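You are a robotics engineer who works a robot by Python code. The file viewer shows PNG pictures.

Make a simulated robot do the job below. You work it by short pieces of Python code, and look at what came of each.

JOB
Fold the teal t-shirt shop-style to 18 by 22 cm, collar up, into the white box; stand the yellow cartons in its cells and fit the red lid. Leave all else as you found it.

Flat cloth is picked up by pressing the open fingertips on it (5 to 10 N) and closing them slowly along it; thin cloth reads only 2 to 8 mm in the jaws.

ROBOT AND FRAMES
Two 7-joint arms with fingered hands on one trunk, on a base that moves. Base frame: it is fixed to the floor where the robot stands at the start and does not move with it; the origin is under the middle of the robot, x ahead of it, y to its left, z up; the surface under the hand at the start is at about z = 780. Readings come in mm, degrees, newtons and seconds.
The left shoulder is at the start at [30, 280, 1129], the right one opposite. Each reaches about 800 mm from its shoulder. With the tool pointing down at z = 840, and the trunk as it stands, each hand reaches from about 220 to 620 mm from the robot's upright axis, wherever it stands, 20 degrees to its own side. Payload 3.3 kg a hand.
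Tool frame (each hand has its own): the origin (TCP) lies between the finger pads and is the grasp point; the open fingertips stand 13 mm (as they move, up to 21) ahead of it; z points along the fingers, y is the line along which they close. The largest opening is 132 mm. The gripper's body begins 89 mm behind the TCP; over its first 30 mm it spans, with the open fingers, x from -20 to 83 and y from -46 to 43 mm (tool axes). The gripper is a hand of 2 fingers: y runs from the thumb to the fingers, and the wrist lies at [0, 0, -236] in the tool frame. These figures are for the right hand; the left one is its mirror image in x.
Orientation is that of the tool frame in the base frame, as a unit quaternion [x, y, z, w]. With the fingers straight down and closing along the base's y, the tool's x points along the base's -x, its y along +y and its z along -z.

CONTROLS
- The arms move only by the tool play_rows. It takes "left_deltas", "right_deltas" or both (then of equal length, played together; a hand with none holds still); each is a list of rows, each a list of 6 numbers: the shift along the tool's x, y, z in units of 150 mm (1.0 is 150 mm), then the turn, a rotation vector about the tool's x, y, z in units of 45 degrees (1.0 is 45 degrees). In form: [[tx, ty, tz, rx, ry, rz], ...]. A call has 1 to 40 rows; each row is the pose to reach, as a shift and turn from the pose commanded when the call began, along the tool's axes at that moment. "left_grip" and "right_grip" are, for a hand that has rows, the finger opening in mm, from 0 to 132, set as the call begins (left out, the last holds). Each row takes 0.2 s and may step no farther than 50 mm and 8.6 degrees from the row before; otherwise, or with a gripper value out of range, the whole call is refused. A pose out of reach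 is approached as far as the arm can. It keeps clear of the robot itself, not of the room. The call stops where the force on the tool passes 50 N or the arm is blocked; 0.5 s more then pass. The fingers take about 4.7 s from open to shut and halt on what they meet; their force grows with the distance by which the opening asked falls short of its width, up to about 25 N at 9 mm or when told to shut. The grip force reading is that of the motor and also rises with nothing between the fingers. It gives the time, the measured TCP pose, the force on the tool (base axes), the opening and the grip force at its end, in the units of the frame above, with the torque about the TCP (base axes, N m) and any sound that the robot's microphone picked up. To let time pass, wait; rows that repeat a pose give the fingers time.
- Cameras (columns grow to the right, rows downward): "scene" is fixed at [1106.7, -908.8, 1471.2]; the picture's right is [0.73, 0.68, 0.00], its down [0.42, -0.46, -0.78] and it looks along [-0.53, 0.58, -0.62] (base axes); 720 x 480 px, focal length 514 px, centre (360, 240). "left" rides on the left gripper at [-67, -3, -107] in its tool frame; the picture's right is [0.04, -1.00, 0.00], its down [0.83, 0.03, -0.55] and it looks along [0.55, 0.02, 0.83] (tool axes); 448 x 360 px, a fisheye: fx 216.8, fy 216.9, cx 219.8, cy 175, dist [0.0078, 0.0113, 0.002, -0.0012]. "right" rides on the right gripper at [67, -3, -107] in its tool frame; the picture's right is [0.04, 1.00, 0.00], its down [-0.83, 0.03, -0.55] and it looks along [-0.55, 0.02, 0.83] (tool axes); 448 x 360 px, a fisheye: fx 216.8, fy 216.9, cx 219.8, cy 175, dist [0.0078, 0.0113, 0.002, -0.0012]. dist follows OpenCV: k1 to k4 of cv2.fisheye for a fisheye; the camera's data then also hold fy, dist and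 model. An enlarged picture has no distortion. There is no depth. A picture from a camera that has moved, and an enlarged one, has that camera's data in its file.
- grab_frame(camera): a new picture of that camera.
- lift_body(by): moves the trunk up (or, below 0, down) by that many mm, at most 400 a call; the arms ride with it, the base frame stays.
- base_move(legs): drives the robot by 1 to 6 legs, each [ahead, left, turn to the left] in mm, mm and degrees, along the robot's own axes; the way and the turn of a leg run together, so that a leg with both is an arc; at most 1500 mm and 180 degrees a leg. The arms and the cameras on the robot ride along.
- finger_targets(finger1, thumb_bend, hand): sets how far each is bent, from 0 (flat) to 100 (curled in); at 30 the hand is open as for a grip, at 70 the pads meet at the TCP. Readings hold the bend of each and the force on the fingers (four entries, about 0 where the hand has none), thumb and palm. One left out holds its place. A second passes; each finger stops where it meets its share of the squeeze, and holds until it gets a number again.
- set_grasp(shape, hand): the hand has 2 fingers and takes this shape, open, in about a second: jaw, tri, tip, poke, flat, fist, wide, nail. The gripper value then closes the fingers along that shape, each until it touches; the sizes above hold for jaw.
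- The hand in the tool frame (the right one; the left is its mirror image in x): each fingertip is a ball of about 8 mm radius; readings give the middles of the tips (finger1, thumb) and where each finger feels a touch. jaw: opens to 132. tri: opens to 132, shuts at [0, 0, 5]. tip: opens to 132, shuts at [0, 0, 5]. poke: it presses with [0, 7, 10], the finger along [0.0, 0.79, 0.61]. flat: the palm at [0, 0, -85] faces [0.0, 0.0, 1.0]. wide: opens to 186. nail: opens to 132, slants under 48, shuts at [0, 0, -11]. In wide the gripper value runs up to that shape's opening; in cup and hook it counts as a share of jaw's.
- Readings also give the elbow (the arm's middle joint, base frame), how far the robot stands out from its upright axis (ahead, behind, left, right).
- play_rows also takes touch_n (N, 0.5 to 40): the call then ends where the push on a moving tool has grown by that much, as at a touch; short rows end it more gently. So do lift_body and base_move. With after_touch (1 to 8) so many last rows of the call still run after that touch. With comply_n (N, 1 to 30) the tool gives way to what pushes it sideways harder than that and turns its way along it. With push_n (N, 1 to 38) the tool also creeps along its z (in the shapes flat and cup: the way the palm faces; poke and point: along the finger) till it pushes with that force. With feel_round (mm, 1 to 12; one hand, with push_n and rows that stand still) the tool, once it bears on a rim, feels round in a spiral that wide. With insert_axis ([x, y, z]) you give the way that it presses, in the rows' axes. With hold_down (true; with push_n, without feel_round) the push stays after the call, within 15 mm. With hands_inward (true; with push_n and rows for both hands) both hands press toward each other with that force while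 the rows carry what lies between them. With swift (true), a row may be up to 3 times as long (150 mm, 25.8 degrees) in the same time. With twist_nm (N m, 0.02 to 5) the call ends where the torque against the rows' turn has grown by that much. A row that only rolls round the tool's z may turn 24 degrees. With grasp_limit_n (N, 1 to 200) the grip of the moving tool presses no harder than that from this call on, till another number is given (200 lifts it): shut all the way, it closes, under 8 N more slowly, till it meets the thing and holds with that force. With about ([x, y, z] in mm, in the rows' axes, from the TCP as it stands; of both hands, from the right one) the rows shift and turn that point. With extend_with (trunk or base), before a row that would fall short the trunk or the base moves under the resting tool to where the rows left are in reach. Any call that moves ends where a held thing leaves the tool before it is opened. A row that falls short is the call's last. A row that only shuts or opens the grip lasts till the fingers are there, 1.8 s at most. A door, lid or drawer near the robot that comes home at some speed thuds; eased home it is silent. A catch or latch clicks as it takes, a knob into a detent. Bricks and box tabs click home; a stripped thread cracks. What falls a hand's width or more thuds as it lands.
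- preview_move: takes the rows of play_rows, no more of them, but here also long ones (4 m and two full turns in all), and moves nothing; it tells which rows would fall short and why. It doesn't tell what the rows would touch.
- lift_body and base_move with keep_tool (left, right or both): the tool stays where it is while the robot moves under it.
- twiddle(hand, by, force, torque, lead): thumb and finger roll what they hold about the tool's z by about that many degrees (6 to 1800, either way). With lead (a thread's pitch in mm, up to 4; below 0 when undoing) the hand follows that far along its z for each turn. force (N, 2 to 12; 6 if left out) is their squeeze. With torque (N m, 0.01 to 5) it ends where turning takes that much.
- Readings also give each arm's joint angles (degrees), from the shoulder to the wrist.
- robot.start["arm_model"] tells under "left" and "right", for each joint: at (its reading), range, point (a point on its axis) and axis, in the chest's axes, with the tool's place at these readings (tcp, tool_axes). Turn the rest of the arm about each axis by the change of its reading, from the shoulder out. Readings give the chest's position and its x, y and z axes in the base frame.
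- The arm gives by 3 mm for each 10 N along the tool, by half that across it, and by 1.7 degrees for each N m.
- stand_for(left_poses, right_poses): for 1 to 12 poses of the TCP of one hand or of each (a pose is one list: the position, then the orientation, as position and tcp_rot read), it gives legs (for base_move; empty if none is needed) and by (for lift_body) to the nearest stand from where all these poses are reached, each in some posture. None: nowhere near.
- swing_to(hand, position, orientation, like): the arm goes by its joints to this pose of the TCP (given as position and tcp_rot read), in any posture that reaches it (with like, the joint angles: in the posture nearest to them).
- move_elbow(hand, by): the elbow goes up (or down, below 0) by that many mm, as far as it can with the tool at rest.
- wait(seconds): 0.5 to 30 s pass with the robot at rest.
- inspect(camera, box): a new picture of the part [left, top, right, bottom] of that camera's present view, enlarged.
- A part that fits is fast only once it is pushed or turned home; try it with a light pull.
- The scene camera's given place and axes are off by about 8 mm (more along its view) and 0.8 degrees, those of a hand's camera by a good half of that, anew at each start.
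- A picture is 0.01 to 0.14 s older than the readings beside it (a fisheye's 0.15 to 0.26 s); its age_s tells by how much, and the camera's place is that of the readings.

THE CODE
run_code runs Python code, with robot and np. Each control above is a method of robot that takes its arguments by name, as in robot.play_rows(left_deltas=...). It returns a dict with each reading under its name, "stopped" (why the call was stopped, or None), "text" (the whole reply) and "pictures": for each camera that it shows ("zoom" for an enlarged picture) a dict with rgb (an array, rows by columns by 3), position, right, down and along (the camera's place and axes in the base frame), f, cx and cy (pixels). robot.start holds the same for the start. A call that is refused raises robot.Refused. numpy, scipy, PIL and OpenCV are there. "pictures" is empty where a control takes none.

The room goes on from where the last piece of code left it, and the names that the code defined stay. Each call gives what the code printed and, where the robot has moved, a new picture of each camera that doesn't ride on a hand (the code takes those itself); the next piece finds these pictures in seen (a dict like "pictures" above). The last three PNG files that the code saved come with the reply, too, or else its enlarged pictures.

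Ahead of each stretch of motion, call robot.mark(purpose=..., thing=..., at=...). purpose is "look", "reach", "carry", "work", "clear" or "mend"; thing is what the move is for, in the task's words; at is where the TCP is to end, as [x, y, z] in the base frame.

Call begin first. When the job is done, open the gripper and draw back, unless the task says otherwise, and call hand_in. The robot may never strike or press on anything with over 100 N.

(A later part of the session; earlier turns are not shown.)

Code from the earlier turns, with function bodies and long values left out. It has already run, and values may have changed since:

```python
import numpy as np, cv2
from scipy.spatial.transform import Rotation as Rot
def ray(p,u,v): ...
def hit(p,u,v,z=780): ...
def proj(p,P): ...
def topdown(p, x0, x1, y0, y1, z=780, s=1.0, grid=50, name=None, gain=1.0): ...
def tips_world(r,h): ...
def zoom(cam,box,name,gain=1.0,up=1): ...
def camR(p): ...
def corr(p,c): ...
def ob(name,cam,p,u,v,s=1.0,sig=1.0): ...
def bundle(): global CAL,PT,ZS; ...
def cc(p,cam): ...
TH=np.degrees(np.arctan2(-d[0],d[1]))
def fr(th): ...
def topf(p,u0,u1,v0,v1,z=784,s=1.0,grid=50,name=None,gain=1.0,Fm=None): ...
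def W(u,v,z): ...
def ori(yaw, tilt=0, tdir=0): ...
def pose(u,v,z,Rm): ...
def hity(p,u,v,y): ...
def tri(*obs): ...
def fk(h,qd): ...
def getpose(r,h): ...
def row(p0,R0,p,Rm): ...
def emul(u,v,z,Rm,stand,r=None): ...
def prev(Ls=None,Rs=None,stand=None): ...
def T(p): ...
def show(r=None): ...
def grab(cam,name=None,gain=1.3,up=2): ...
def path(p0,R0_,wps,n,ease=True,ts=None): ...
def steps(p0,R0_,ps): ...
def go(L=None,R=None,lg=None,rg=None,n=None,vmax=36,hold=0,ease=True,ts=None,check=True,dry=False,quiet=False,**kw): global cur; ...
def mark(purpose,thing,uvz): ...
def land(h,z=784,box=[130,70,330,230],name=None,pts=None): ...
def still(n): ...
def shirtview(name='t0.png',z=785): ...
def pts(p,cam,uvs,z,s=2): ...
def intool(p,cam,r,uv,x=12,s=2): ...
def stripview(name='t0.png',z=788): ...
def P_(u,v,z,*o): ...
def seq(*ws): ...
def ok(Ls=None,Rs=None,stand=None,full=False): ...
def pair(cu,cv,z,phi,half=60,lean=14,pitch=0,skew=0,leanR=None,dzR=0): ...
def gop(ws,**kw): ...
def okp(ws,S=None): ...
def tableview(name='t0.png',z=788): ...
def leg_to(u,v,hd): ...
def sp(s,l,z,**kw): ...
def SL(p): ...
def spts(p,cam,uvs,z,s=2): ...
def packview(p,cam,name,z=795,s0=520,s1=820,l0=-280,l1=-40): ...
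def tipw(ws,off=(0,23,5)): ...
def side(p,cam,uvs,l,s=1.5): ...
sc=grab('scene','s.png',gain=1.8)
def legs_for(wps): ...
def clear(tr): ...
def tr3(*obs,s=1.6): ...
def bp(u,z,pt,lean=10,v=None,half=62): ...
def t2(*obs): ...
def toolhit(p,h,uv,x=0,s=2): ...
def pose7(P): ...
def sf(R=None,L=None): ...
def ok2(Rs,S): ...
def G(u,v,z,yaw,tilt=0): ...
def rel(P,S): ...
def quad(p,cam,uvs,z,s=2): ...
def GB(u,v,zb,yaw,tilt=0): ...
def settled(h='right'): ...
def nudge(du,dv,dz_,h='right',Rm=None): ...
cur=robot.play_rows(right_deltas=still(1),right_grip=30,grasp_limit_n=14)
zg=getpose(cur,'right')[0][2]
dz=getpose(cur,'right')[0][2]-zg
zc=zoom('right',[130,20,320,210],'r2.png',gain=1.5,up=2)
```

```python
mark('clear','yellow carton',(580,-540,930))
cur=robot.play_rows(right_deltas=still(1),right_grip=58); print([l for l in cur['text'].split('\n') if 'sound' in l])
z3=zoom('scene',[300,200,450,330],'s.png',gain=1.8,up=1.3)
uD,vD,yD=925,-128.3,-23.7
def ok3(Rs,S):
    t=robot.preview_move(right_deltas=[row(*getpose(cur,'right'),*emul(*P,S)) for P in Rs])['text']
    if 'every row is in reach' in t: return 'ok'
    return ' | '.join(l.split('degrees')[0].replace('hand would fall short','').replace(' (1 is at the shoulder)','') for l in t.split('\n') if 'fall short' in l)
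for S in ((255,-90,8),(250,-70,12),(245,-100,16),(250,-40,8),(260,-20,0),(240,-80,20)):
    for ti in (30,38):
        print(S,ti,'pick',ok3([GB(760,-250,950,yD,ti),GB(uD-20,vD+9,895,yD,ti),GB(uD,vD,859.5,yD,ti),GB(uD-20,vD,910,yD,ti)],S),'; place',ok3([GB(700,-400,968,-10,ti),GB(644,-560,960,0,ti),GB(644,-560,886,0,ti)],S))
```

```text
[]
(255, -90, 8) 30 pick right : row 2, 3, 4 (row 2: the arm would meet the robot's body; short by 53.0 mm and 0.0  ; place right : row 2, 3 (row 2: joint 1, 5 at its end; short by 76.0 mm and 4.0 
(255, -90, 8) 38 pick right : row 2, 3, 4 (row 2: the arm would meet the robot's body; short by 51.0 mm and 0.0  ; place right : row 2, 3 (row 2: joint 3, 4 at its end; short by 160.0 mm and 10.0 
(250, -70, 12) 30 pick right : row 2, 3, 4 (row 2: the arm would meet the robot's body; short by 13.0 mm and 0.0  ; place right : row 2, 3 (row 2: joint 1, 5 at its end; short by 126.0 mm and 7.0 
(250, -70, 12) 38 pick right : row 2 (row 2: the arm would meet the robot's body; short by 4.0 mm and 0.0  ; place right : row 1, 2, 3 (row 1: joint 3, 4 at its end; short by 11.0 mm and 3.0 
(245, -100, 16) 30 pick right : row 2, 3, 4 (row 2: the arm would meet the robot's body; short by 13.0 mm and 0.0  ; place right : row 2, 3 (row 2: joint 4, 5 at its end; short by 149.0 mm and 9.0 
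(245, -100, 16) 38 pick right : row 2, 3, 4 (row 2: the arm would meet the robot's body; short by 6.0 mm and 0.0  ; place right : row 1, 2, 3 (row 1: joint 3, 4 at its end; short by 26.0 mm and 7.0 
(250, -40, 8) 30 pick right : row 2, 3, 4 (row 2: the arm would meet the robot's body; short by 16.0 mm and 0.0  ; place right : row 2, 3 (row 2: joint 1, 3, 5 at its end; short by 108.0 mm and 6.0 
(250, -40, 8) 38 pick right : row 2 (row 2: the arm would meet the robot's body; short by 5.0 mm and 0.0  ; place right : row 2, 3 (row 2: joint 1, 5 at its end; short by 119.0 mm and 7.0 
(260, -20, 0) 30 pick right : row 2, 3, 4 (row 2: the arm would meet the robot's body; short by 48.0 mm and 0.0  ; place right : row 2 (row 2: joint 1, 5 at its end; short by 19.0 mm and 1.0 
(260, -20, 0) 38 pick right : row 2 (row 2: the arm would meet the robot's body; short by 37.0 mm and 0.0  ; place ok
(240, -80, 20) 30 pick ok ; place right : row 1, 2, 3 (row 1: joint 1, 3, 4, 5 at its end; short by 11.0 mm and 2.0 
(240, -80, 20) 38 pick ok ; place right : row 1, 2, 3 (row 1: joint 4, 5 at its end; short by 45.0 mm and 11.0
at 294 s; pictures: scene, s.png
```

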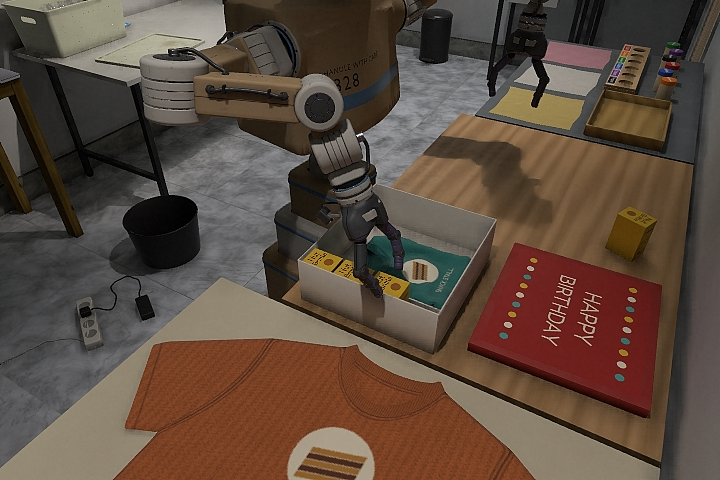

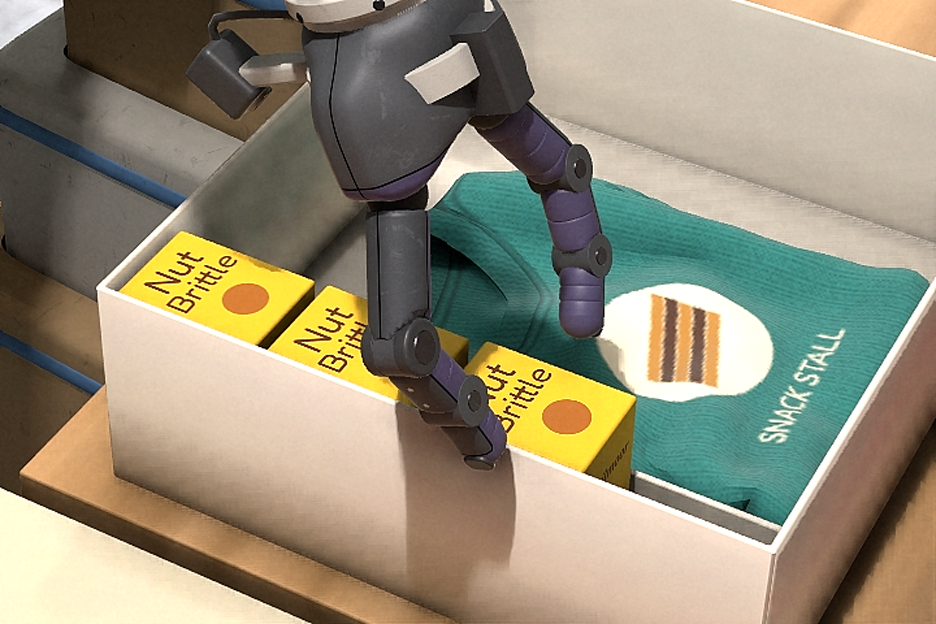

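```python
for S in ((240,-70,22),(235,-60,26),(240,-30,20)):
    for ti in (20,25,30):
        print(S,clear(np.array([S])),ti,'pick',ok3([GB(760,-250,950,yD,ti),GB(uD-14,vD+6,895,yD,ti),GB(uD,vD,859.5,yD,ti),GB(uD-20,vD,910,yD,ti)],S))
for S in ((265,-262,0),(265,-240,-3),(255,-225,-6),(200,-200,-3)):
    for ti in (20,25,30):
        print(S,clear(np.array([S])),ti,'place',ok3([GB(720,-450,968,-10,ti),GB(644,-560,960,0,ti),GB(644,-560,886,0,ti)],S))
def lidposes(cu,cv,zb,yaw,off=-55,lean=25,gap=0,half=154):
    a=np.radians(yaw); d=np.array([np.cos(a),np.sin(a)]); n=np.array([-d[1],d[0]]); out=[]
    for sg in (1,-1):
        b=np.array([cu,cv])+off*d+sg*(half+8+gap)*n
        Rm=ori(90+yaw,lean,yaw-sg*90); p=T(W(b[0],b[1],zb)-Rm@np.array([0,0,5.])); out.append((p[0],p[1],p[2],Rm))
    return out
for S in ((265,-262,0),(265,-240,-3),(255,-225,-6)):
    for off in (-40,-55,-65):
        for le in (20,30):
            print(S,off,le,okp([lidposes(800,-392.7,900,2,off,le,10),lidposes(865.6,-392.7,830,2,off,le,10),lidposes(865.6,-392.7,791.5,2,off,le,0)],S))
```

```text
(240, -70, 22) [np.float64(264.2), np.float64(304.8), np.float64(40.0)] 20 pick right : row 3 (row 3: joint 3 at its end; short by 10.0 mm and 0.0 
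(240, -70, 22) [np.float64(264.2), np.float64(304.8), np.float64(40.0)] 25 pick ok
(240, -70, 22) [np.float64(264.2), np.float64(304.8), np.float64(40.0)] 30 pick ok
(235, -60, 26) [np.float64(273.7), np.float64(302.6), np.float64(52.3)] 20 pick ok
(235, -60, 26) [np.float64(273.7), np.float64(302.6), np.float64(52.3)] 25 pick ok
(235, -60, 26) [np.float64(273.7), np.float64(302.6), np.float64(52.3)] 30 pick ok
(240, -30, 20) [np.float64(301.7), np.float64(348.1), np.float64(10.7)] 20 pick ok
(240, -30, 20) [np.float64(301.7), np.float64(348.1), np.float64(10.7)] 25 pick ok
(240, -30, 20) [np.float64(301.7), np.float64(348.1), np.float64(10.7)] 30 pick ok
(265, -262, 0) [np.float64(37.0), np.float64(137.0), np.float64(309.0)] 20 place ok
(265, -262, 0) [np.float64(37.0), np.float64(137.0), np.float64(309.0)] 25 place ok
(265, -262, 0) [np.float64(37.0), np.float64(137.0), np.float64(309.0)] 30 place ok
(265, -240, -3) [np.float64(50.1), np.float64(157.2), np.float64(294.6)] 20 place ok
(265, -240, -3) [np.float64(50.1), np.float64(157.2), np.float64(294.6)] 25 place ok
(265, -240, -3) [np.float64(50.1), np.float64(157.2), np.float64(294.6)] 30 place ok
(255, -225, -6) [np.float64(54.2), np.float64(168.2), np.float64(286.9)] 20 place ok
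(255, -225, -6) [np.float64(54.2), np.float64(168.2), np.float64(286.9)] 25 place ok
(255, -225, -6) [np.float64(54.2), np.float64(168.2), np.float64(286.9)] 30 place ok
(200, -200, -3) [np.float64(86.6), np.float64(193.8), np.float64(258.1)] 20 place ok
(200, -200, -3) [np.float64(86.6), np.float64(193.8), np.float64(258.1)] 25 place ok
(200, -200, -3) [np.float64(86.6), np.float64(193.8), np.float64(258.1)] 30 place ok
(265, -262, 0) -40 20 left hand would fall short: row 3 (row 3: joint 3 at its end (1 is at the shoulder); short by 9.0 mm and 0.0  | right hand would fall short: row 2, 3 (row 2: joint 3 at its end (1 is at the shoulder); short by 20.0 mm and 0.0 
(265, -262, 0) -40 30 right hand would fall short: row 2, 3 (row 2: joint 3 at its end (1 is at the shoulder); short by 16.0 mm and 0.0 
(265, -262, 0) -55 20 ok
(265, -262, 0) -55 30 ok
(265, -262, 0) -65 20 ok
(265, -262, 0) -65 30 ok
(265, -240, -3) -40 20 right hand would fall short: row 2, 3 (row 2: joint 3 at its end (1 is at the shoulder); short by 49.0 mm and 0.0 
(265, -240, -3) -40 30 right hand would fall short: row 2, 3 (row 2: joint 3 at its end (1 is at the shoulder); short by 53.0 mm and 0.0 
(265, -240, -3) -55 20 right hand would fall short: row 2, 3 (row 2: joint 3 at its end (1 is at the shoulder); short by 29.0 mm and 0.0 
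(265, -240, -3) -55 30 right hand would fall short: row 2, 3 (row 2: joint 3 at its end (1 is at the shoulder); short by 29.0 mm and 0.0 
(265, -240, -3) -65 20 right hand would fall short: row 2, 3 (row 2: joint 3 at its end (1 is at the shoulder); short by 13.0 mm and 0.0 
(265, -240, -3) -65 30 right hand would fall short: row 2, 3 (row 2: joint 3 at its end (1 is at the shoulder); short by 13.0 mm and 0.0 
(255, -225, -6) -40 20 right hand would fall short: row 2, 3 (row 2: joint 3 at its end (1 is at the shoulder); short by 94.0 mm and 2.0 
(255, -225, -6) -40 30 right hand would fall short: row 2, 3 (row 2: joint 3 at its end (1 is at the shoulder); short by 95.0 mm and 2.0 
(255, -225, -6) -55 20 right hand would fall short: row 2, 3 (row 2: joint 3 at its end (1 is at the shoulder); short by 80.0 mm and 0.0 
(255, -225, -6) -55 30 right hand would fall short: row 2, 3 (row 2: joint 3 at its end (1 is at the shoulder); short by 81.0 mm and 0.0 
(255, -225, -6) -65 20 right hand would fall short: row 2, 3 (row 2: joint 3 at its end (1 is at the shoulder); short by 61.0 mm and 0.0 
(255, -225, -6) -65 30 right hand would fall short: row 2, 3 (row 2: joint 3 at its end (1 is at the shoulder); short by 61.0 mm and 0.0
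at 294 s; pictures: scene
```

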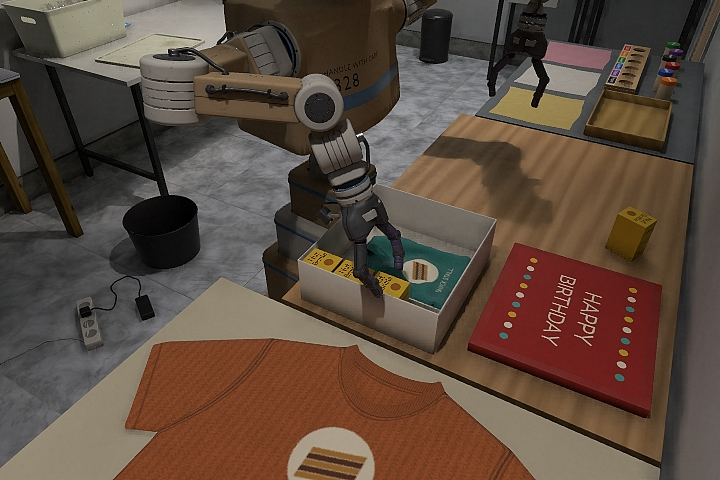

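```python
S4=(232,-62,26)
lg,tr=legs_for([S4]); print(np.round(lg,1),clear(tr),tr[:,0].max())
Rp=rel(GB(uD-20,vD+9,912,yD,24),S4); print(np.round(Rp[:3]))
mark('reach','yellow carton',(uD,vD,864))
go(R=[GB(595,-553,916,-8,24),Rp],rg=64,vmax=44,quiet=True)
cur=robot.base_move(legs=lg); show()
zc=zoom('right',[130,40,320,230],'r2.png',gain=1.3,up=2)
```

```text
[[58.8 30.9 32.7]] [np.float64(170.3), np.float64(283.5), np.float64(47.5)] 232.00028217369
[ 714. -512.  917.]
t 299.6 stopped None
left uvz [488.7 299.7 985.9] z [0.08, -0.16, -0.98] y [-0.9, -0.43, -0.0] F [-0.2 -0.1  0.1] w 89.8 gf 0.0 tips [[0.1, 53.1, 4.5], [-0.2, -54.3, 5.5]] ff [0.0, 0.0, 0.0, 0.0, 0.1, 0.1] q [134.0, 33.4, -114.6, 105.0, -69.8, 35.7, -17.4]
right uvz [ 902.3 -117.9  916.7] z [0.37, -0.16, -0.92] y [0.4, 0.92, 0.0] F [-0.9 -0.2 -0.4] w 63.8 gf 0.1 tips [[0.2, 40.8, 4.9], [0.6, -41.1, 4.6]] ff [0.0, 0.1, 0.0, 0.0, 0.0, 0.0] q [113.2, 13.0, -124.4, 53.9, -76.8, 9.3, 88.2]
base [229.2 -64.2] 26.02 chest [ 245.1  -58.4 1128.5]
at 300 s; pictures: scene, r2.png
```

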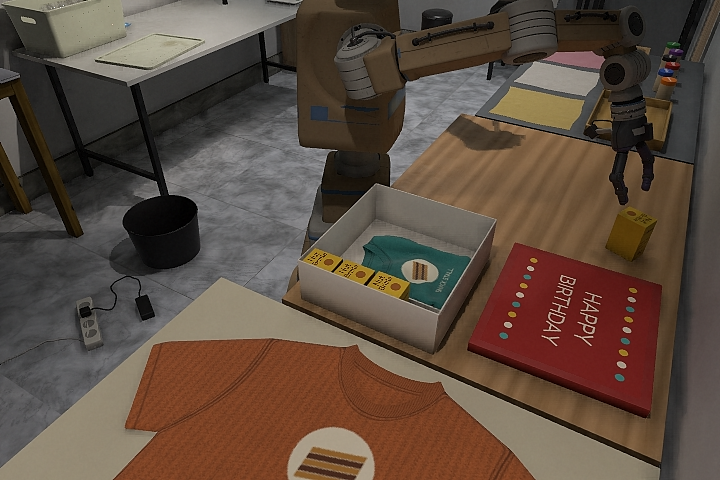

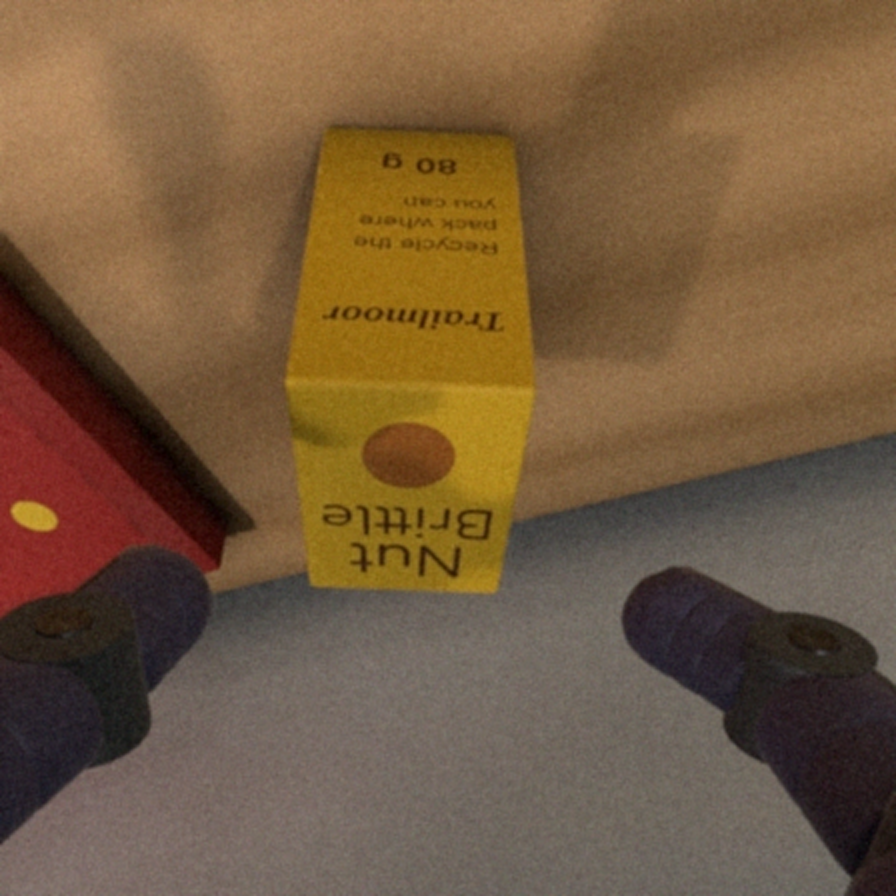

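```python
Q=quad(zc,'right',[(285,381),(535,390),(497,593),(310,587)],869.5,2); pts(zc,'right',[(327,127),(512,135)],781,2)
c=Q.mean(0); e2=(Q[3]-Q[0]+Q[2]-Q[1])/2; e1=(Q[1]-Q[0]+Q[2]-Q[3])/2
yD=(np.degrees(np.arctan2(e2[1],e2[0]))+ (np.degrees(np.arctan2(e1[1],e1[0]))-90))/2; print(c,yD)
assert np.linalg.norm(c-[uD,vD])<9 and abs(yD+23.7)<3
go(R=[GB(c[0]-6,c[1]+2.5,884,yD,24),GB(c[0],c[1],859.5,yD,24)],rg=57,n=5,quiet=True)
cur=robot.play_rows(right_deltas=still(1),right_grip=30,grasp_limit_n=14); show()
zc=zoom('right',[130,40,320,230],'r2.png',gain=1.3,up=2)
print([T(t).round(1) for t in tips_world(cur,'right')])
```

```text
centre [ 923.4 -129. ] e1 44.1 66.9 e2 59.7 -23.4
(327, 127) [ 887.3 -136.7  781. ]
(512, 135) [904.3 -97.1 781. ]
[ 923.4 -129. ] -23.239863491241252
t 302.6 stopped None
left uvz [489.  299.5 985.6] z [0.08, -0.16, -0.98] y [-0.9, -0.43, -0.0] F [-0.3 -0.1  0. ] w 89.8 gf 0.0 tips [[0.1, 53.1, 4.5], [-0.2, -54.3, 5.5]] ff [0.0, 0.0, 0.0, 0.0, 0.0, 0.1] q [134.0, 33.4, -114.6, 104.9, -69.8, 35.7, -17.4]
right uvz [ 921.8 -127.4  863.7] z [0.37, -0.16, -0.91] y [0.4, 0.92, 0.0] F [-0.8 -0.1 -0.5] w 41.7 gf 13.3 tips [[0.1, 28.6, 3.9], [-0.8, -28.1, 4.8]] ff [11.9, 0.0, 0.0, 0.0, 12.0, 0.0] q [105.6, 12.5, -126.5, 46.7, -70.6, 8.1, 85.2]
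base [229.1 -64.4] 25.92 chest [ 245.1  -58.3 1128.5]
   right joints allow a turn about the tool's z of [110.0, -270.0]
[array([ 934.6, -101.8,  860.2]), array([ 913.1, -154.3,  859.6])]
at 303 s; pictures: scene, r2.png
```

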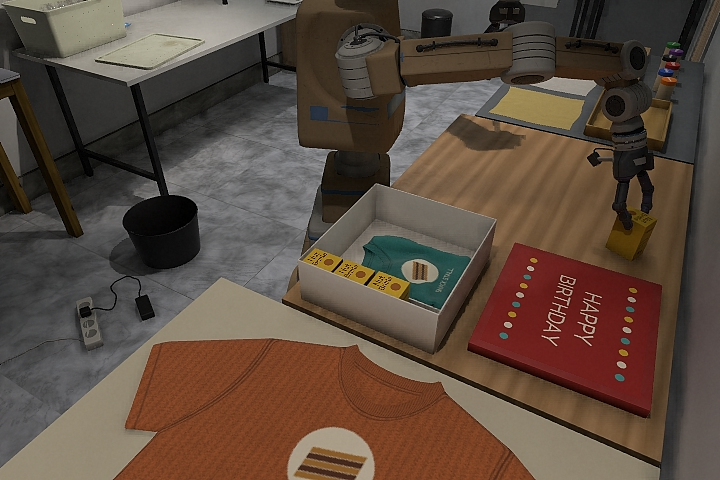

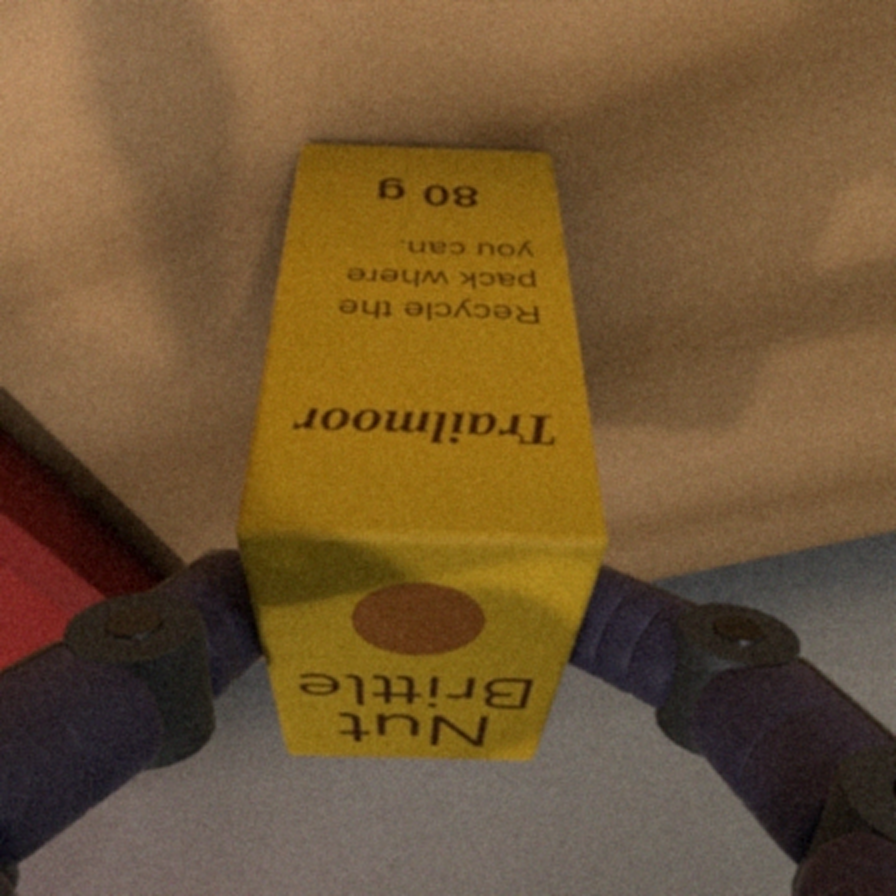

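```python
quad(zc,'right',[(238,533),(607,543),(533,761),(289,755)],869.5,2); pts(zc,'right',[(304,143),(552,153)],781,2)
zg=getpose(cur,'right')[0][2]
S5=(265,-260,0)
for wps in ([S5],[(236,-195,4),S5]):
    lg,tr=legs_for(wps); h=np.radians(tr[:,2]); print(np.round(lg,1),clear(tr),(tr[:,0]+92*np.cos(h)+100*np.abs(np.sin(h))).max())
Rp=rel(GB(644,-556,972,0,24),S5); print(np.round(Rp[:3]))
go(R=[GB(912,-125,895,-22,24),GB(830,-135,950,-5,24),Rp],vmax=44,dry=True)
```

```text
centre [ 925.  -128.5] e1 44.3 67.3 e2 61.1 -23.2
(304, 143) [ 887.1 -136.4  781. ]
(552, 153) [904.3 -96.2 781. ]
[[  -9.  -200.3  -25.9]] [np.float64(39.0), np.float64(139.0), np.float64(53.6)] 370.2642875863052
[[ -27.2 -128.7  -21.9]
 [  26.7  -66.    -4. ]] [np.float64(39.0), np.float64(139.0), np.float64(54.3)] 357.00000235570707
[ 698. -166.  977.]
ok rows 9 [(np.float64(41.338849800256575), np.float64(8.13762571684271))]
at 303 s; pictures: scene
```

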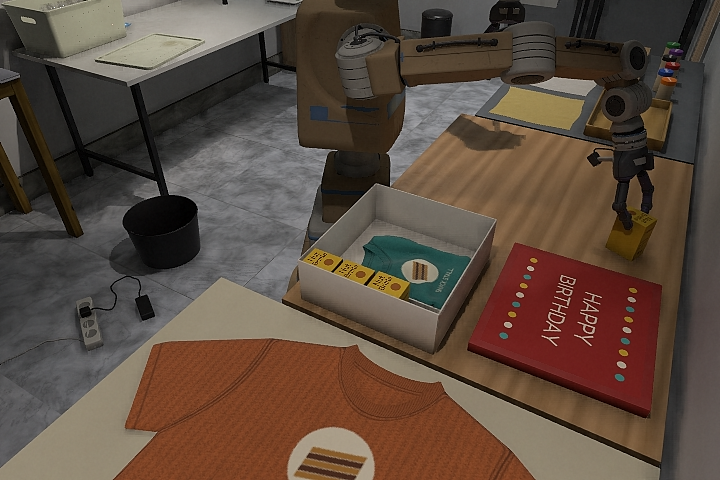

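```python
def tri_robot(obs):
    A=np.zeros((3,3)); b=np.zeros(3); L=[]
    for (px,S) in obs:
        q=cc(sc,'scene'); Fs=fr(TH+S[2]); o=Fs.T@(np.array(q['position'])-W(S[0],S[1],0)); d=Fs.T@ray(q,*px)
        M=np.eye(3)-np.outer(d,d); A+=M; b+=M@o; L.append((o,d))
    X=np.linalg.solve(A,b); return X.round(),[np.linalg.norm(np.cross(d,X-o)).round(1) for o,d in L]
print(tri_robot([((213,207),(119.5,-365.7,0.1)),((303,155),(180,-101.7,-6.7)),((362,149),(179.1,-73.9,22.8)),((390,152),(229.1,-64.4,25.9))]))
print(tri_robot([((127,168),(119.5,-365.7,0.1)),((239,131),(180,-101.7,-6.7)),((274,140),(179.1,-73.9,22.8)),((299,146),(229.1,-64.4,25.9))]))
z3=zoom('scene',[270,90,440,230],'s.png',gain=2.2,up=1.3)
pl=grab('left','l.png',gain=1.5)
```

```text
(array([  92., -211.,  918.]), [np.float64(1.8), np.float64(1.4), np.float64(1.1), np.float64(1.8)])
(array([-109., -221.,  935.]), [np.float64(17.0), np.float64(12.8), np.float64(1.5), np.float64(3.6)])
at 303 s; pictures: s.png, l.png
```

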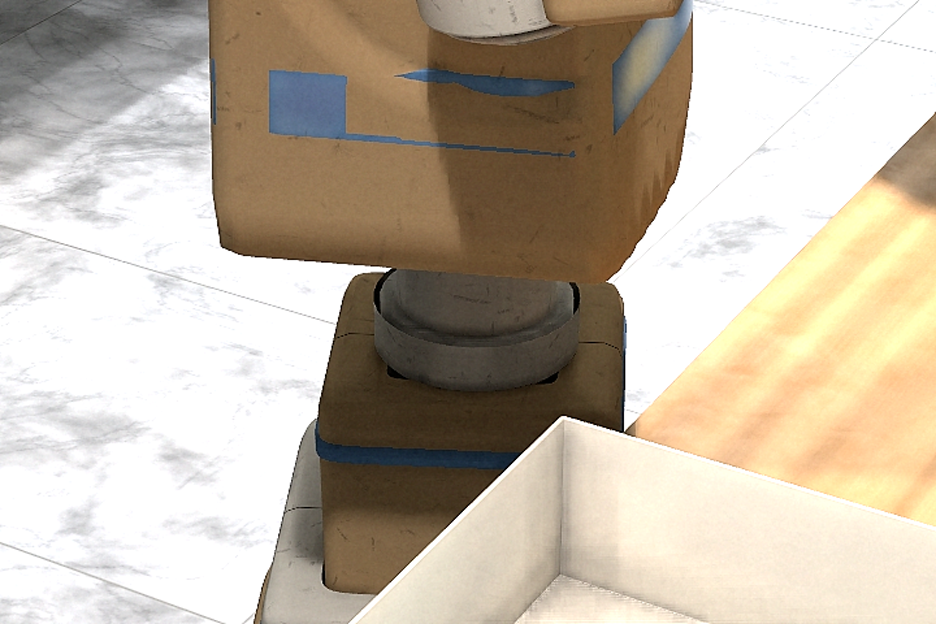

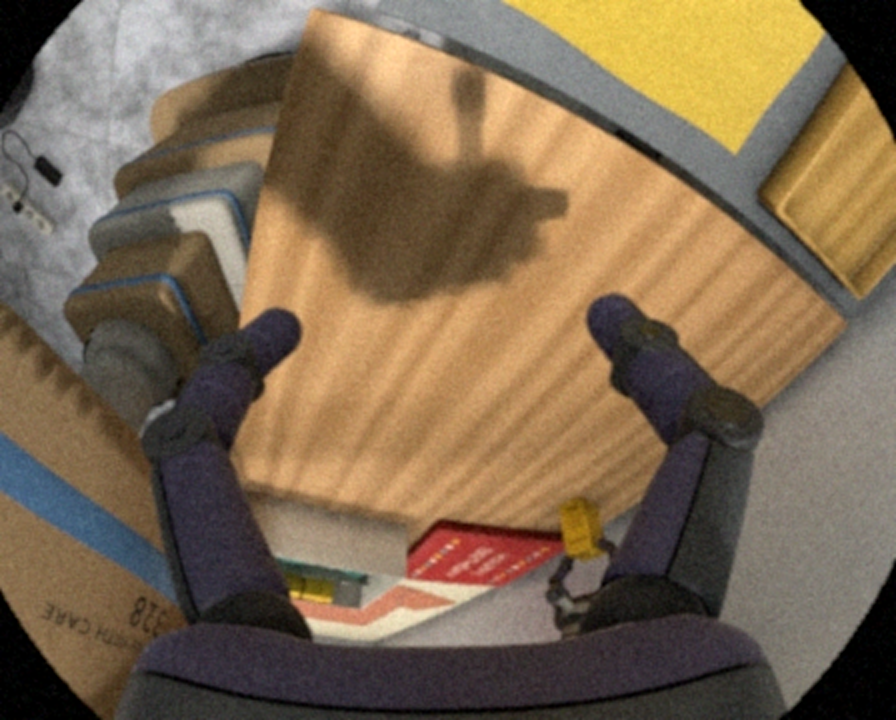

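```python
mark('carry','yellow carton',(644,-560,891))
go(R=[GB(912,-125,895,-22,24),GB(830,-135,950,-5,24),Rp],vmax=44,quiet=True)
lg,tr=legs_for([(236,-195,4),S5])
cur=robot.base_move(legs=lg); show()
zc=zoom('right',[130,40,320,230],'r2.png',gain=1.5,up=2)
z3=zoom('scene',[330,200,480,340],'s.png',gain=1.8,up=1.3)
```

```text
t 310.2 stopped stopped in leg 2: the robot was blocked (the scanner: something stands in the base's way); the commanded pose is now the measured one
left uvz [645.7 -16.3 985.7] z [0.0, -0.17, -0.98] y [-1.0, -0.02, -0.0] F [-0.2 -0.1  0.1] w 89.8 gf 0.0 tips [[0.1, 53.1, 4.5], [-0.2, -54.3, 5.5]] ff [0.0, 0.0, 0.0, 0.0, 0.0, 0.1] q [133.9, 33.2, -114.7, 104.6, -69.8, 35.8, -17.7]
right uvz [ 641.8 -526.4  976. ] z [0.41, 0.0, -0.91] y [-0.02, 1.0, -0.01] F [-0.8  0.5 -1.1] w 41.2 gf 14.2 tips [[-0.7, 27.6, 5.8], [-0.1, -27.2, 3.7]] ff [12.0, 0.1, 0.1, 0.1, 11.8, 0.0] q [143.1, 48.2, -116.0, 138.4, -73.6, 7.0, 87.0]
base [ 266.2 -239.6] 1.42 chest [ 274.1 -240.8 1128.1]
   stops so far 1
   stopped in leg 2 the robot was blocked (the scanner: something stands in the base's way); the commanded pose is now the measured one
at 310 s; pictures: scene, r2.png, s.png
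```

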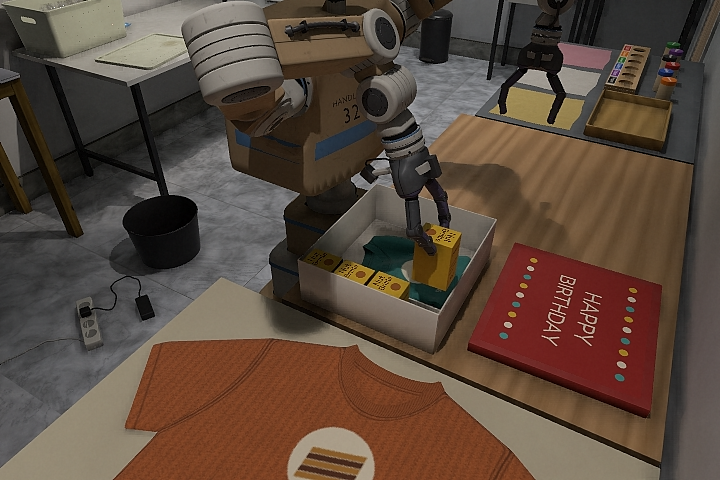

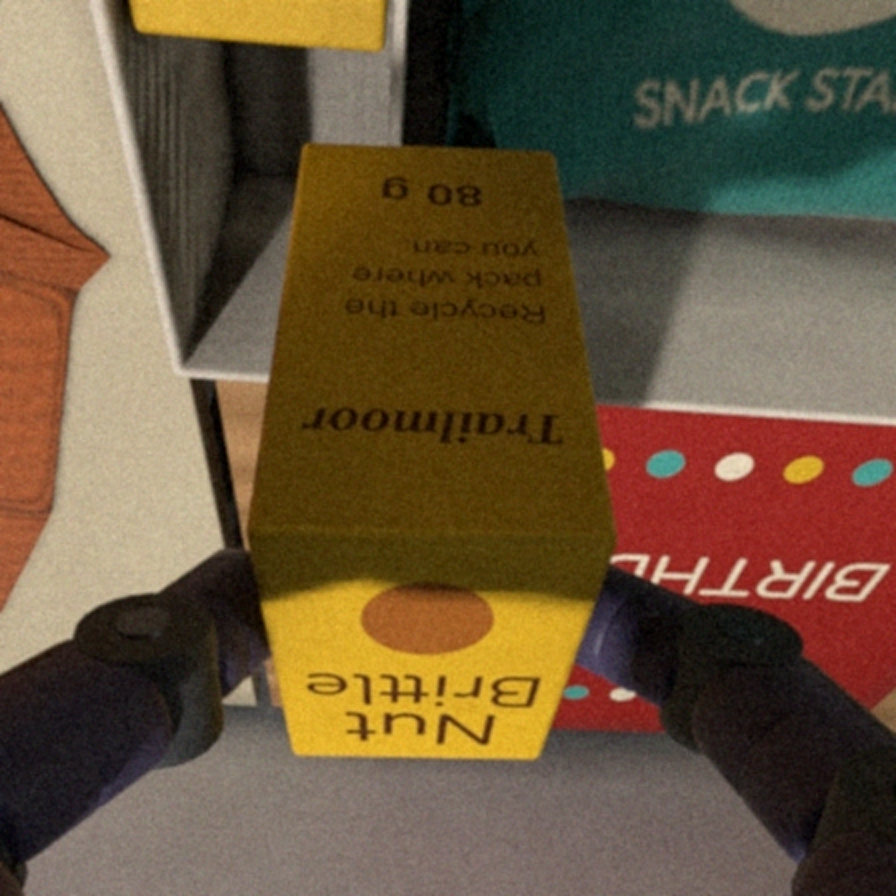

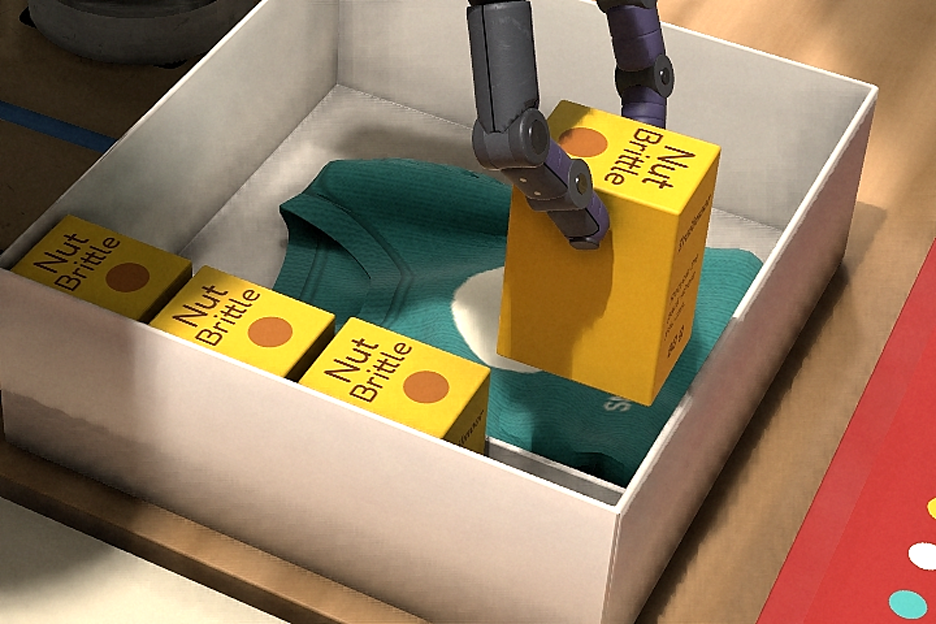

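```python
print([l for l in cur['text'].split('\n') if 'sound' in l or 'stop' in l])
dz=getpose(cur,'right')[0][2]-zg
print('carton bottom'); pts(zc,'right',[(304,144),(555,153)],781+dz,2)
quad(zc,'right',[(250,530),(615,540),(542,760),(296,755)],869.5+dz,2)
print('C far edge'); pts(zc,'right',[(136,31),(383,51)],874,2)
print('rim corner out/in, side, far'); pts(zc,'right',[(180,377),(187,371),(92,5),(108,5),(860,417),(860,423)],877,2)
print('divider'); pts(zc,'right',[(386,100),(402,100)],834,2)
print(ok(Rs=[GB(644,-560,960,-0.5,24),GB(644,-560,886,-0.5,24)]))
for off in (-45,-55,-65):
    for le in (15,22,30):
        print(off,le,okp([lidposes(800,-392.7,900,2,off,le,10),lidposes(865.6,-392.7,830,2,off,le,10),lidposes(865.6,-392.7,791.5,2,off,le,0)]))
```

```text
['stops so far: 1', "stopped in leg 2: the robot was blocked (the scanner: something stands in the base's way); the commanded pose is now the measured one"]
carton bottom
(304, 144) [ 614.4 -549.8  893.3]
(555, 153) [ 612.7 -505.6  893.3]
centre [ 644.5 -524.9] e1 44.1 93.0 e2 61.8 1.9
C far edge
(136, 31) [ 606.9 -581.2  874. ]
(383, 51) [ 606.9 -537.   874. ]
rim corner out/in, side, far
(180, 377) [ 680.9 -586.4  877. ]
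(187, 371) [ 678.9 -584.3  877. ]
(92, 5) [ 602.3 -587.1  877. ]
(108, 5) [ 602.1 -584.3  877. ]
(860, 417) [ 679.8 -411.2  877. ]
(860, 423) [ 681.7 -410.2  877. ]
divider
(386, 100) [ 632.8 -537.5  834. ]
(402, 100) [ 632.5 -533.8  834. ]
ok
-45 15 left hand would fall short: row 2, 3 (row 2: joint 3 at its end (1 is at the shoulder); short by 36.0 mm and 0.0  | right hand would fall short: row 2, 3 (row 2: joint 3 at its end (1 is at the shoulder); short by 18.0 mm and 0.0 
-45 22 left hand would fall short: row 2, 3 (row 2: joint 3 at its end (1 is at the shoulder); short by 5.0 mm and 0.0  | right hand would fall short: row 2, 3 (row 2: joint 3 at its end (1 is at the shoulder); short by 19.0 mm and 0.0 
-45 30 right hand would fall short: row 2, 3 (row 2: joint 3 at its end (1 is at the shoulder); short by 20.0 mm and 0.0 
-55 15 left hand would fall short: row 2, 3 (row 2: the arm would meet the robot's body; short by 36.0 mm and 0.0 
-55 22 left hand would fall short: row 3 (row 3: joint 3 at its end (1 is at the shoulder); short by 10.0 mm and 0.0 
-55 30 ok
-65 15 left hand would fall short: row 2, 3 (row 2: the arm would meet the robot's body; short by 24.0 mm and 0.0 
-65 22 ok
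-65 30 ok
at 310 s; pictures: scene
```

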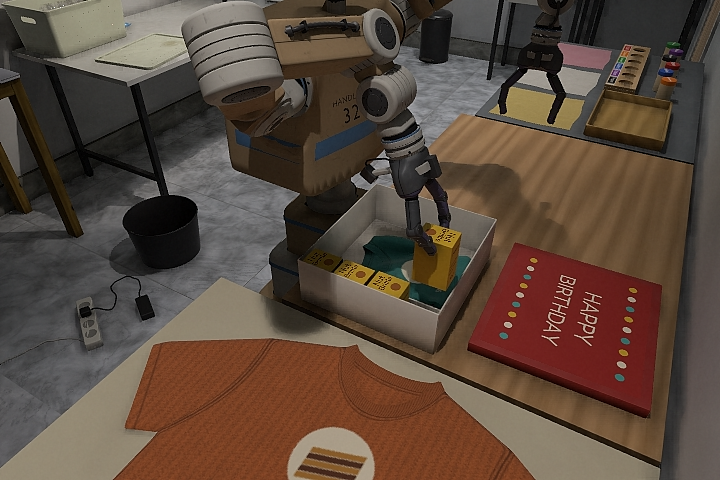

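```python
P,Rm=getpose(cur,'right')
Rn=Rot.from_euler('z',-2.5,degrees=True).as_matrix()@Rm
go(R=[nudge(0.2,-33.8,-10,Rm=Rn)],n=4)
zc=zoom('right',[130,40,320,230],'r2.png',gain=1.5,up=2)
z3=zoom('scene',[350,220,480,340],'s.png',gain=1.8,up=1.3)
```

```text
rows 4
t 311.2 stopped None
left uvz [645.8 -16.6 985.8] z [0.0, -0.18, -0.98] y [-1.0, -0.02, -0.0] F [-0.3 -0.2  0.2] w 89.8 gf 0.0 tips [[0.1, 53.1, 4.5], [-0.2, -54.3, 5.5]] ff [0.0, 0.0, 0.0, 0.1, 0.0, 0.0] q [133.9, 33.2, -114.7, 104.5, -69.8, 35.8, -17.7]
right uvz [ 641.5 -560.2  965.6] z [0.41, -0.01, -0.91] y [0.02, 1.0, -0.01] F [-0.8  0.3 -0.9] w 41.2 gf 14.5 tips [[-0.7, 27.6, 5.8], [-0.1, -27.2, 3.7]] ff [12.0, 0.1, 0.0, 0.0, 11.9, 0.0] q [142.8, 54.6, -118.1, 138.4, -76.1, 4.7, 82.6]
base [ 266.2 -239.6] 1.42 chest [ 274.  -241.1 1128.1]
   right joints allow a turn about the tool's z of [90.0, -250.0]
   stops so far 1
at 311 s; pictures: scene, r2.png, s.png
```

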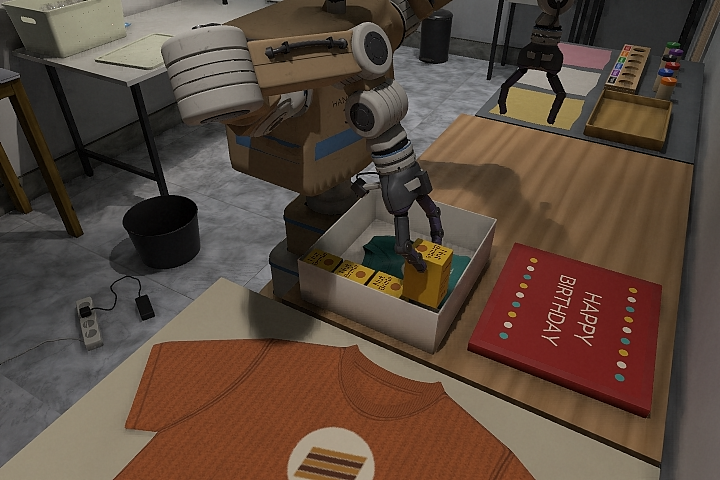

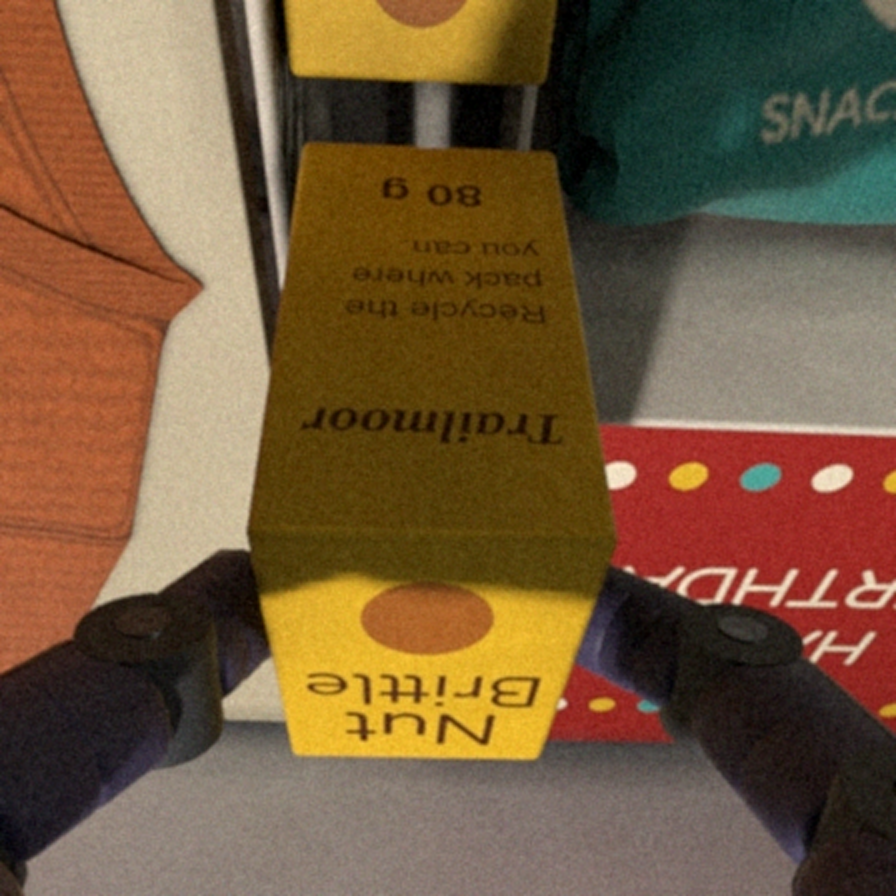

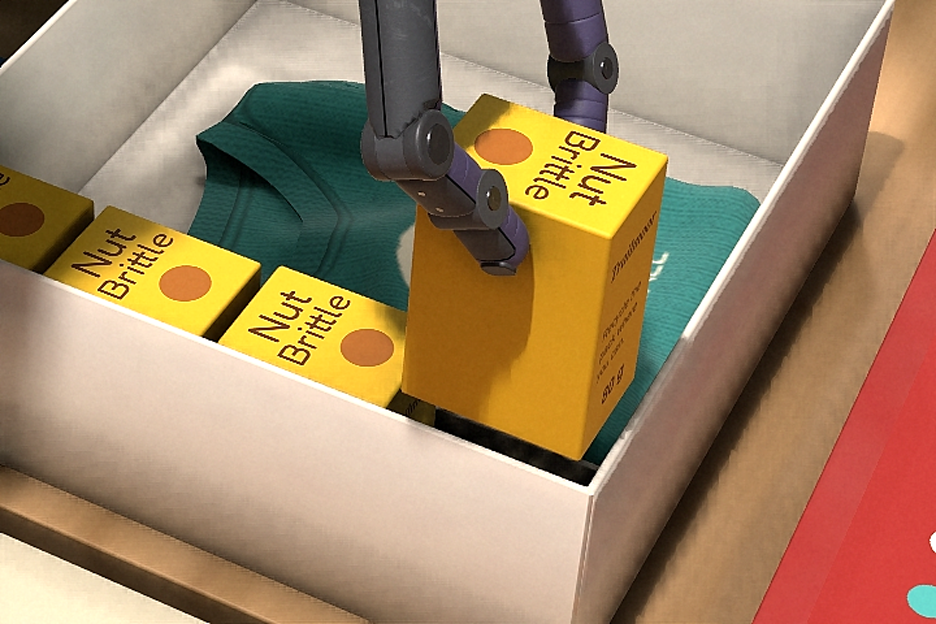

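```python
dz=getpose(cur,'right')[0][2]-zg
print('carton bottom'); pts(zc,'right',[(304,143),(555,153)],781+dz,2)
quad(zc,'right',[(249,529),(615,540),(542,760),(296,755)],869.5+dz,2)
print('C far edge'); pts(zc,'right',[(293,75),(546,85)],874,2)
print('side rim'); pts(zc,'right',[(252,5),(270,5),(273,200),(288,200)],877,2)
print('far rim'); pts(zc,'right',[(620,421),(620,427),(880,430),(880,436)],877,2)
print('divider'); pts(zc,'right',[(521,110),(536,110)],834,2)
```

```text
carton bottom
(304, 143) [ 613.3 -582.6  882.9]
(555, 153) [ 613.5 -538.4  882.9]
centre [ 644.3 -558.7] e1 44.1 90.9 e2 61.9 -0.4
C far edge
(293, 75) [ 606.4 -584.8  874. ]
(546, 85) [ 606.6 -540.5  874. ]
side rim
(252, 5) [ 595.3 -589.8  877. ]
(270, 5) [ 595.2 -586.9  877. ]
(273, 200) [ 626.8 -590.5  877. ]
(288, 200) [ 626.7 -587.6  877. ]
far rim
(620, 421) [ 678.8 -511.6  877. ]
(620, 427) [ 680.7 -511.2  877. ]
(880, 430) [ 678.9 -447.2  877. ]
(880, 436) [ 680.8 -446.3  877. ]
divider
(521, 110) [ 628.7 -540.6  834. ]
(536, 110) [ 628.6 -537.2  834. ]
at 311 s; pictures: none, as the robot has not moved
```

```python
zc2=zoom('right',[130,40,320,230],'r2.png',gain=1.5,up=2)
print(T(zc['position']),T(zc2['position']),zc.get('age_s'),zc2.get('age_s'))
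```

```text
[ 537.1 -560.7 1035.7] [ 537.1 -560.7 1035.7] 0.201 0.201
at 311 s; pictures: r2.png
```

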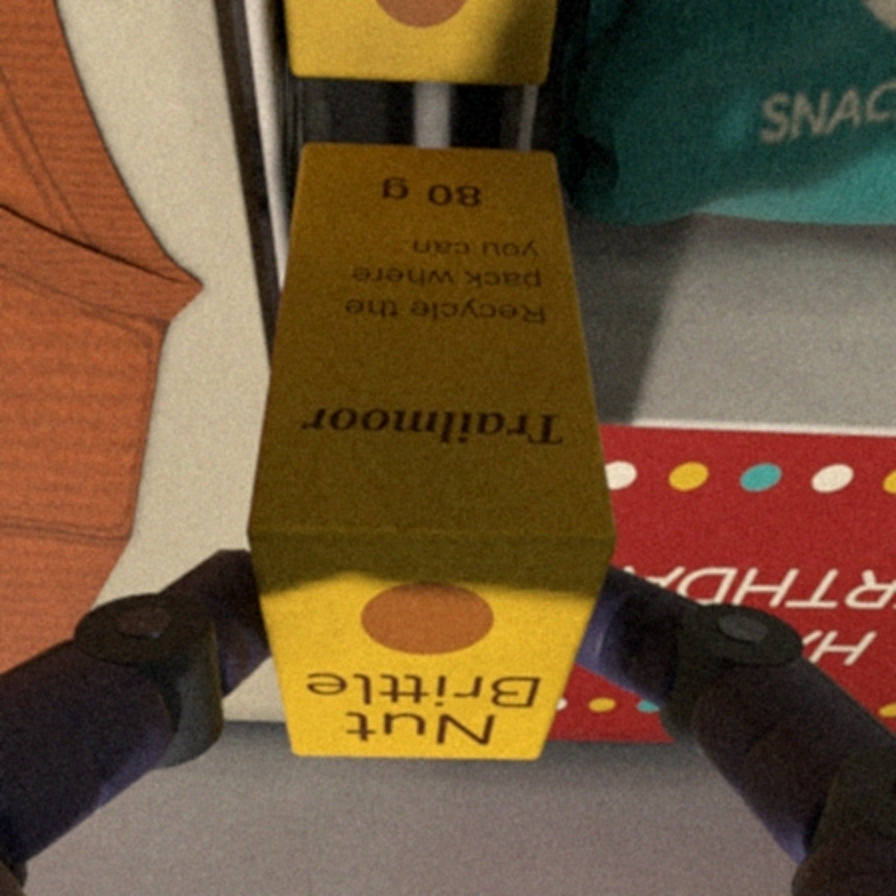

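```python
z3=zoom('scene',[395,280,455,330],'s.png',gain=1.8,up=1.5)
```

```text
at 311 s; pictures: s.png
```

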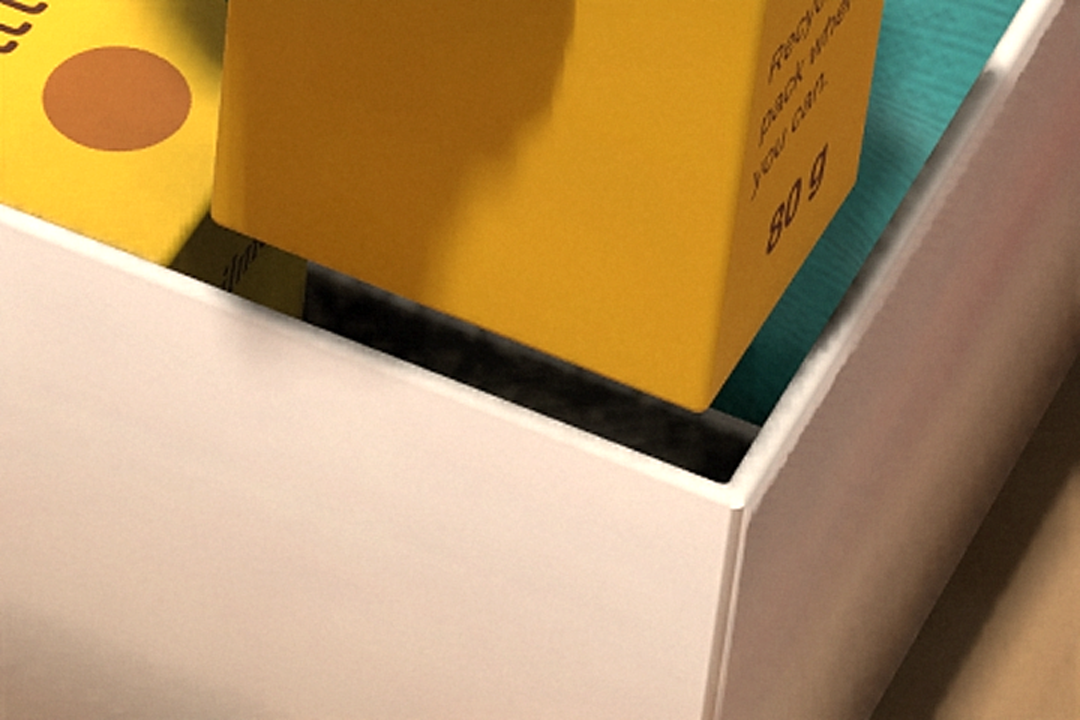

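```python
print('rim out/in'); pts(z3,'scene',[(741,512),(727,485)],877.3,1.5)
for z in (882.9,884): print('foot',z); pts(z3,'scene',[(706,415),(210,220),(856,183)],z,1.5)
```

```text
rim out/in
(741, 512) [ 681.6 -587.4  877.3]
(727, 485) [ 678.7 -584.3  877.3]
foot 882.9
(706, 415) [ 674.2 -580.9  882.9]
(210, 220) [ 613.4 -580.1  882.9]
(856, 183) [ 674.9 -538.5  882.9]
foot 884
(706, 415) [ 674.5 -582.   884. ]
(210, 220) [ 613.8 -581.1  884. ]
(856, 183) [ 675.2 -539.7  884. ]
at 311 s; pictures: none, as the robot has not moved
```

```python
go(R=[nudge(2.0,-2.2,-2.5),nudge(2.0,-2.3,-14),nudge(2.0,-2.5,-42),nudge(2.0,-2.6,-75)],n=12,ts=[0,0.12,0.3,0.62,1],touch_n=4)
zc=zoom('right',[130,20,320,210],'r2.png',gain=1.5,up=2)
z3=zoom('scene',[350,220,480,340],'s.png',gain=1.8,up=1.3)
```

```text
rows 12
t 312.7 stopped stopped in row 5 (right hand): the force on the tool changed by as much as was asked; the commanded pose now lies on the row's line, as far along as the tool got
left uvz [645.9 -16.7 985.6] z [0.0, -0.17, -0.98] y [-1.0, -0.02, -0.0] F [-0.3  0.1  0.3] w 89.8 gf 0.1 tips [[0.1, 53.1, 4.5], [-0.2, -54.3, 5.5]] ff [0.0, 0.0, 0.0, 0.0, 0.1, 0.0] q [133.9, 33.2, -114.7, 104.5, -69.8, 35.8, -17.7]
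right uvz [ 644.2 -562.3  959.9] z [0.41, -0.02, -0.91] y [0.02, 1.0, -0.01] F [-0.9  0.5 -1.2] w 41.2 gf 14.1 tips [[-0.7, 27.6, 5.8], [-0.1, -27.2, 3.7]] ff [11.8, 0.0, 0.0, 0.0, 11.8, 0.0] q [141.5, 54.9, -118.2, 138.0, -76.1, 3.3, 81.9]
base [ 266.2 -239.6] 1.42 chest [ 274.2 -241.2 1128.1]
   right joints allow a turn about the tool's z of [90.0, -250.0]
   stops so far 1
   stopped in row 5 (right hand) the force on the tool changed by as much as was asked; the commanded pose now lies on the row's line, as far along as the tool got
at 313 s; pictures: scene, r2.png, s.png
```

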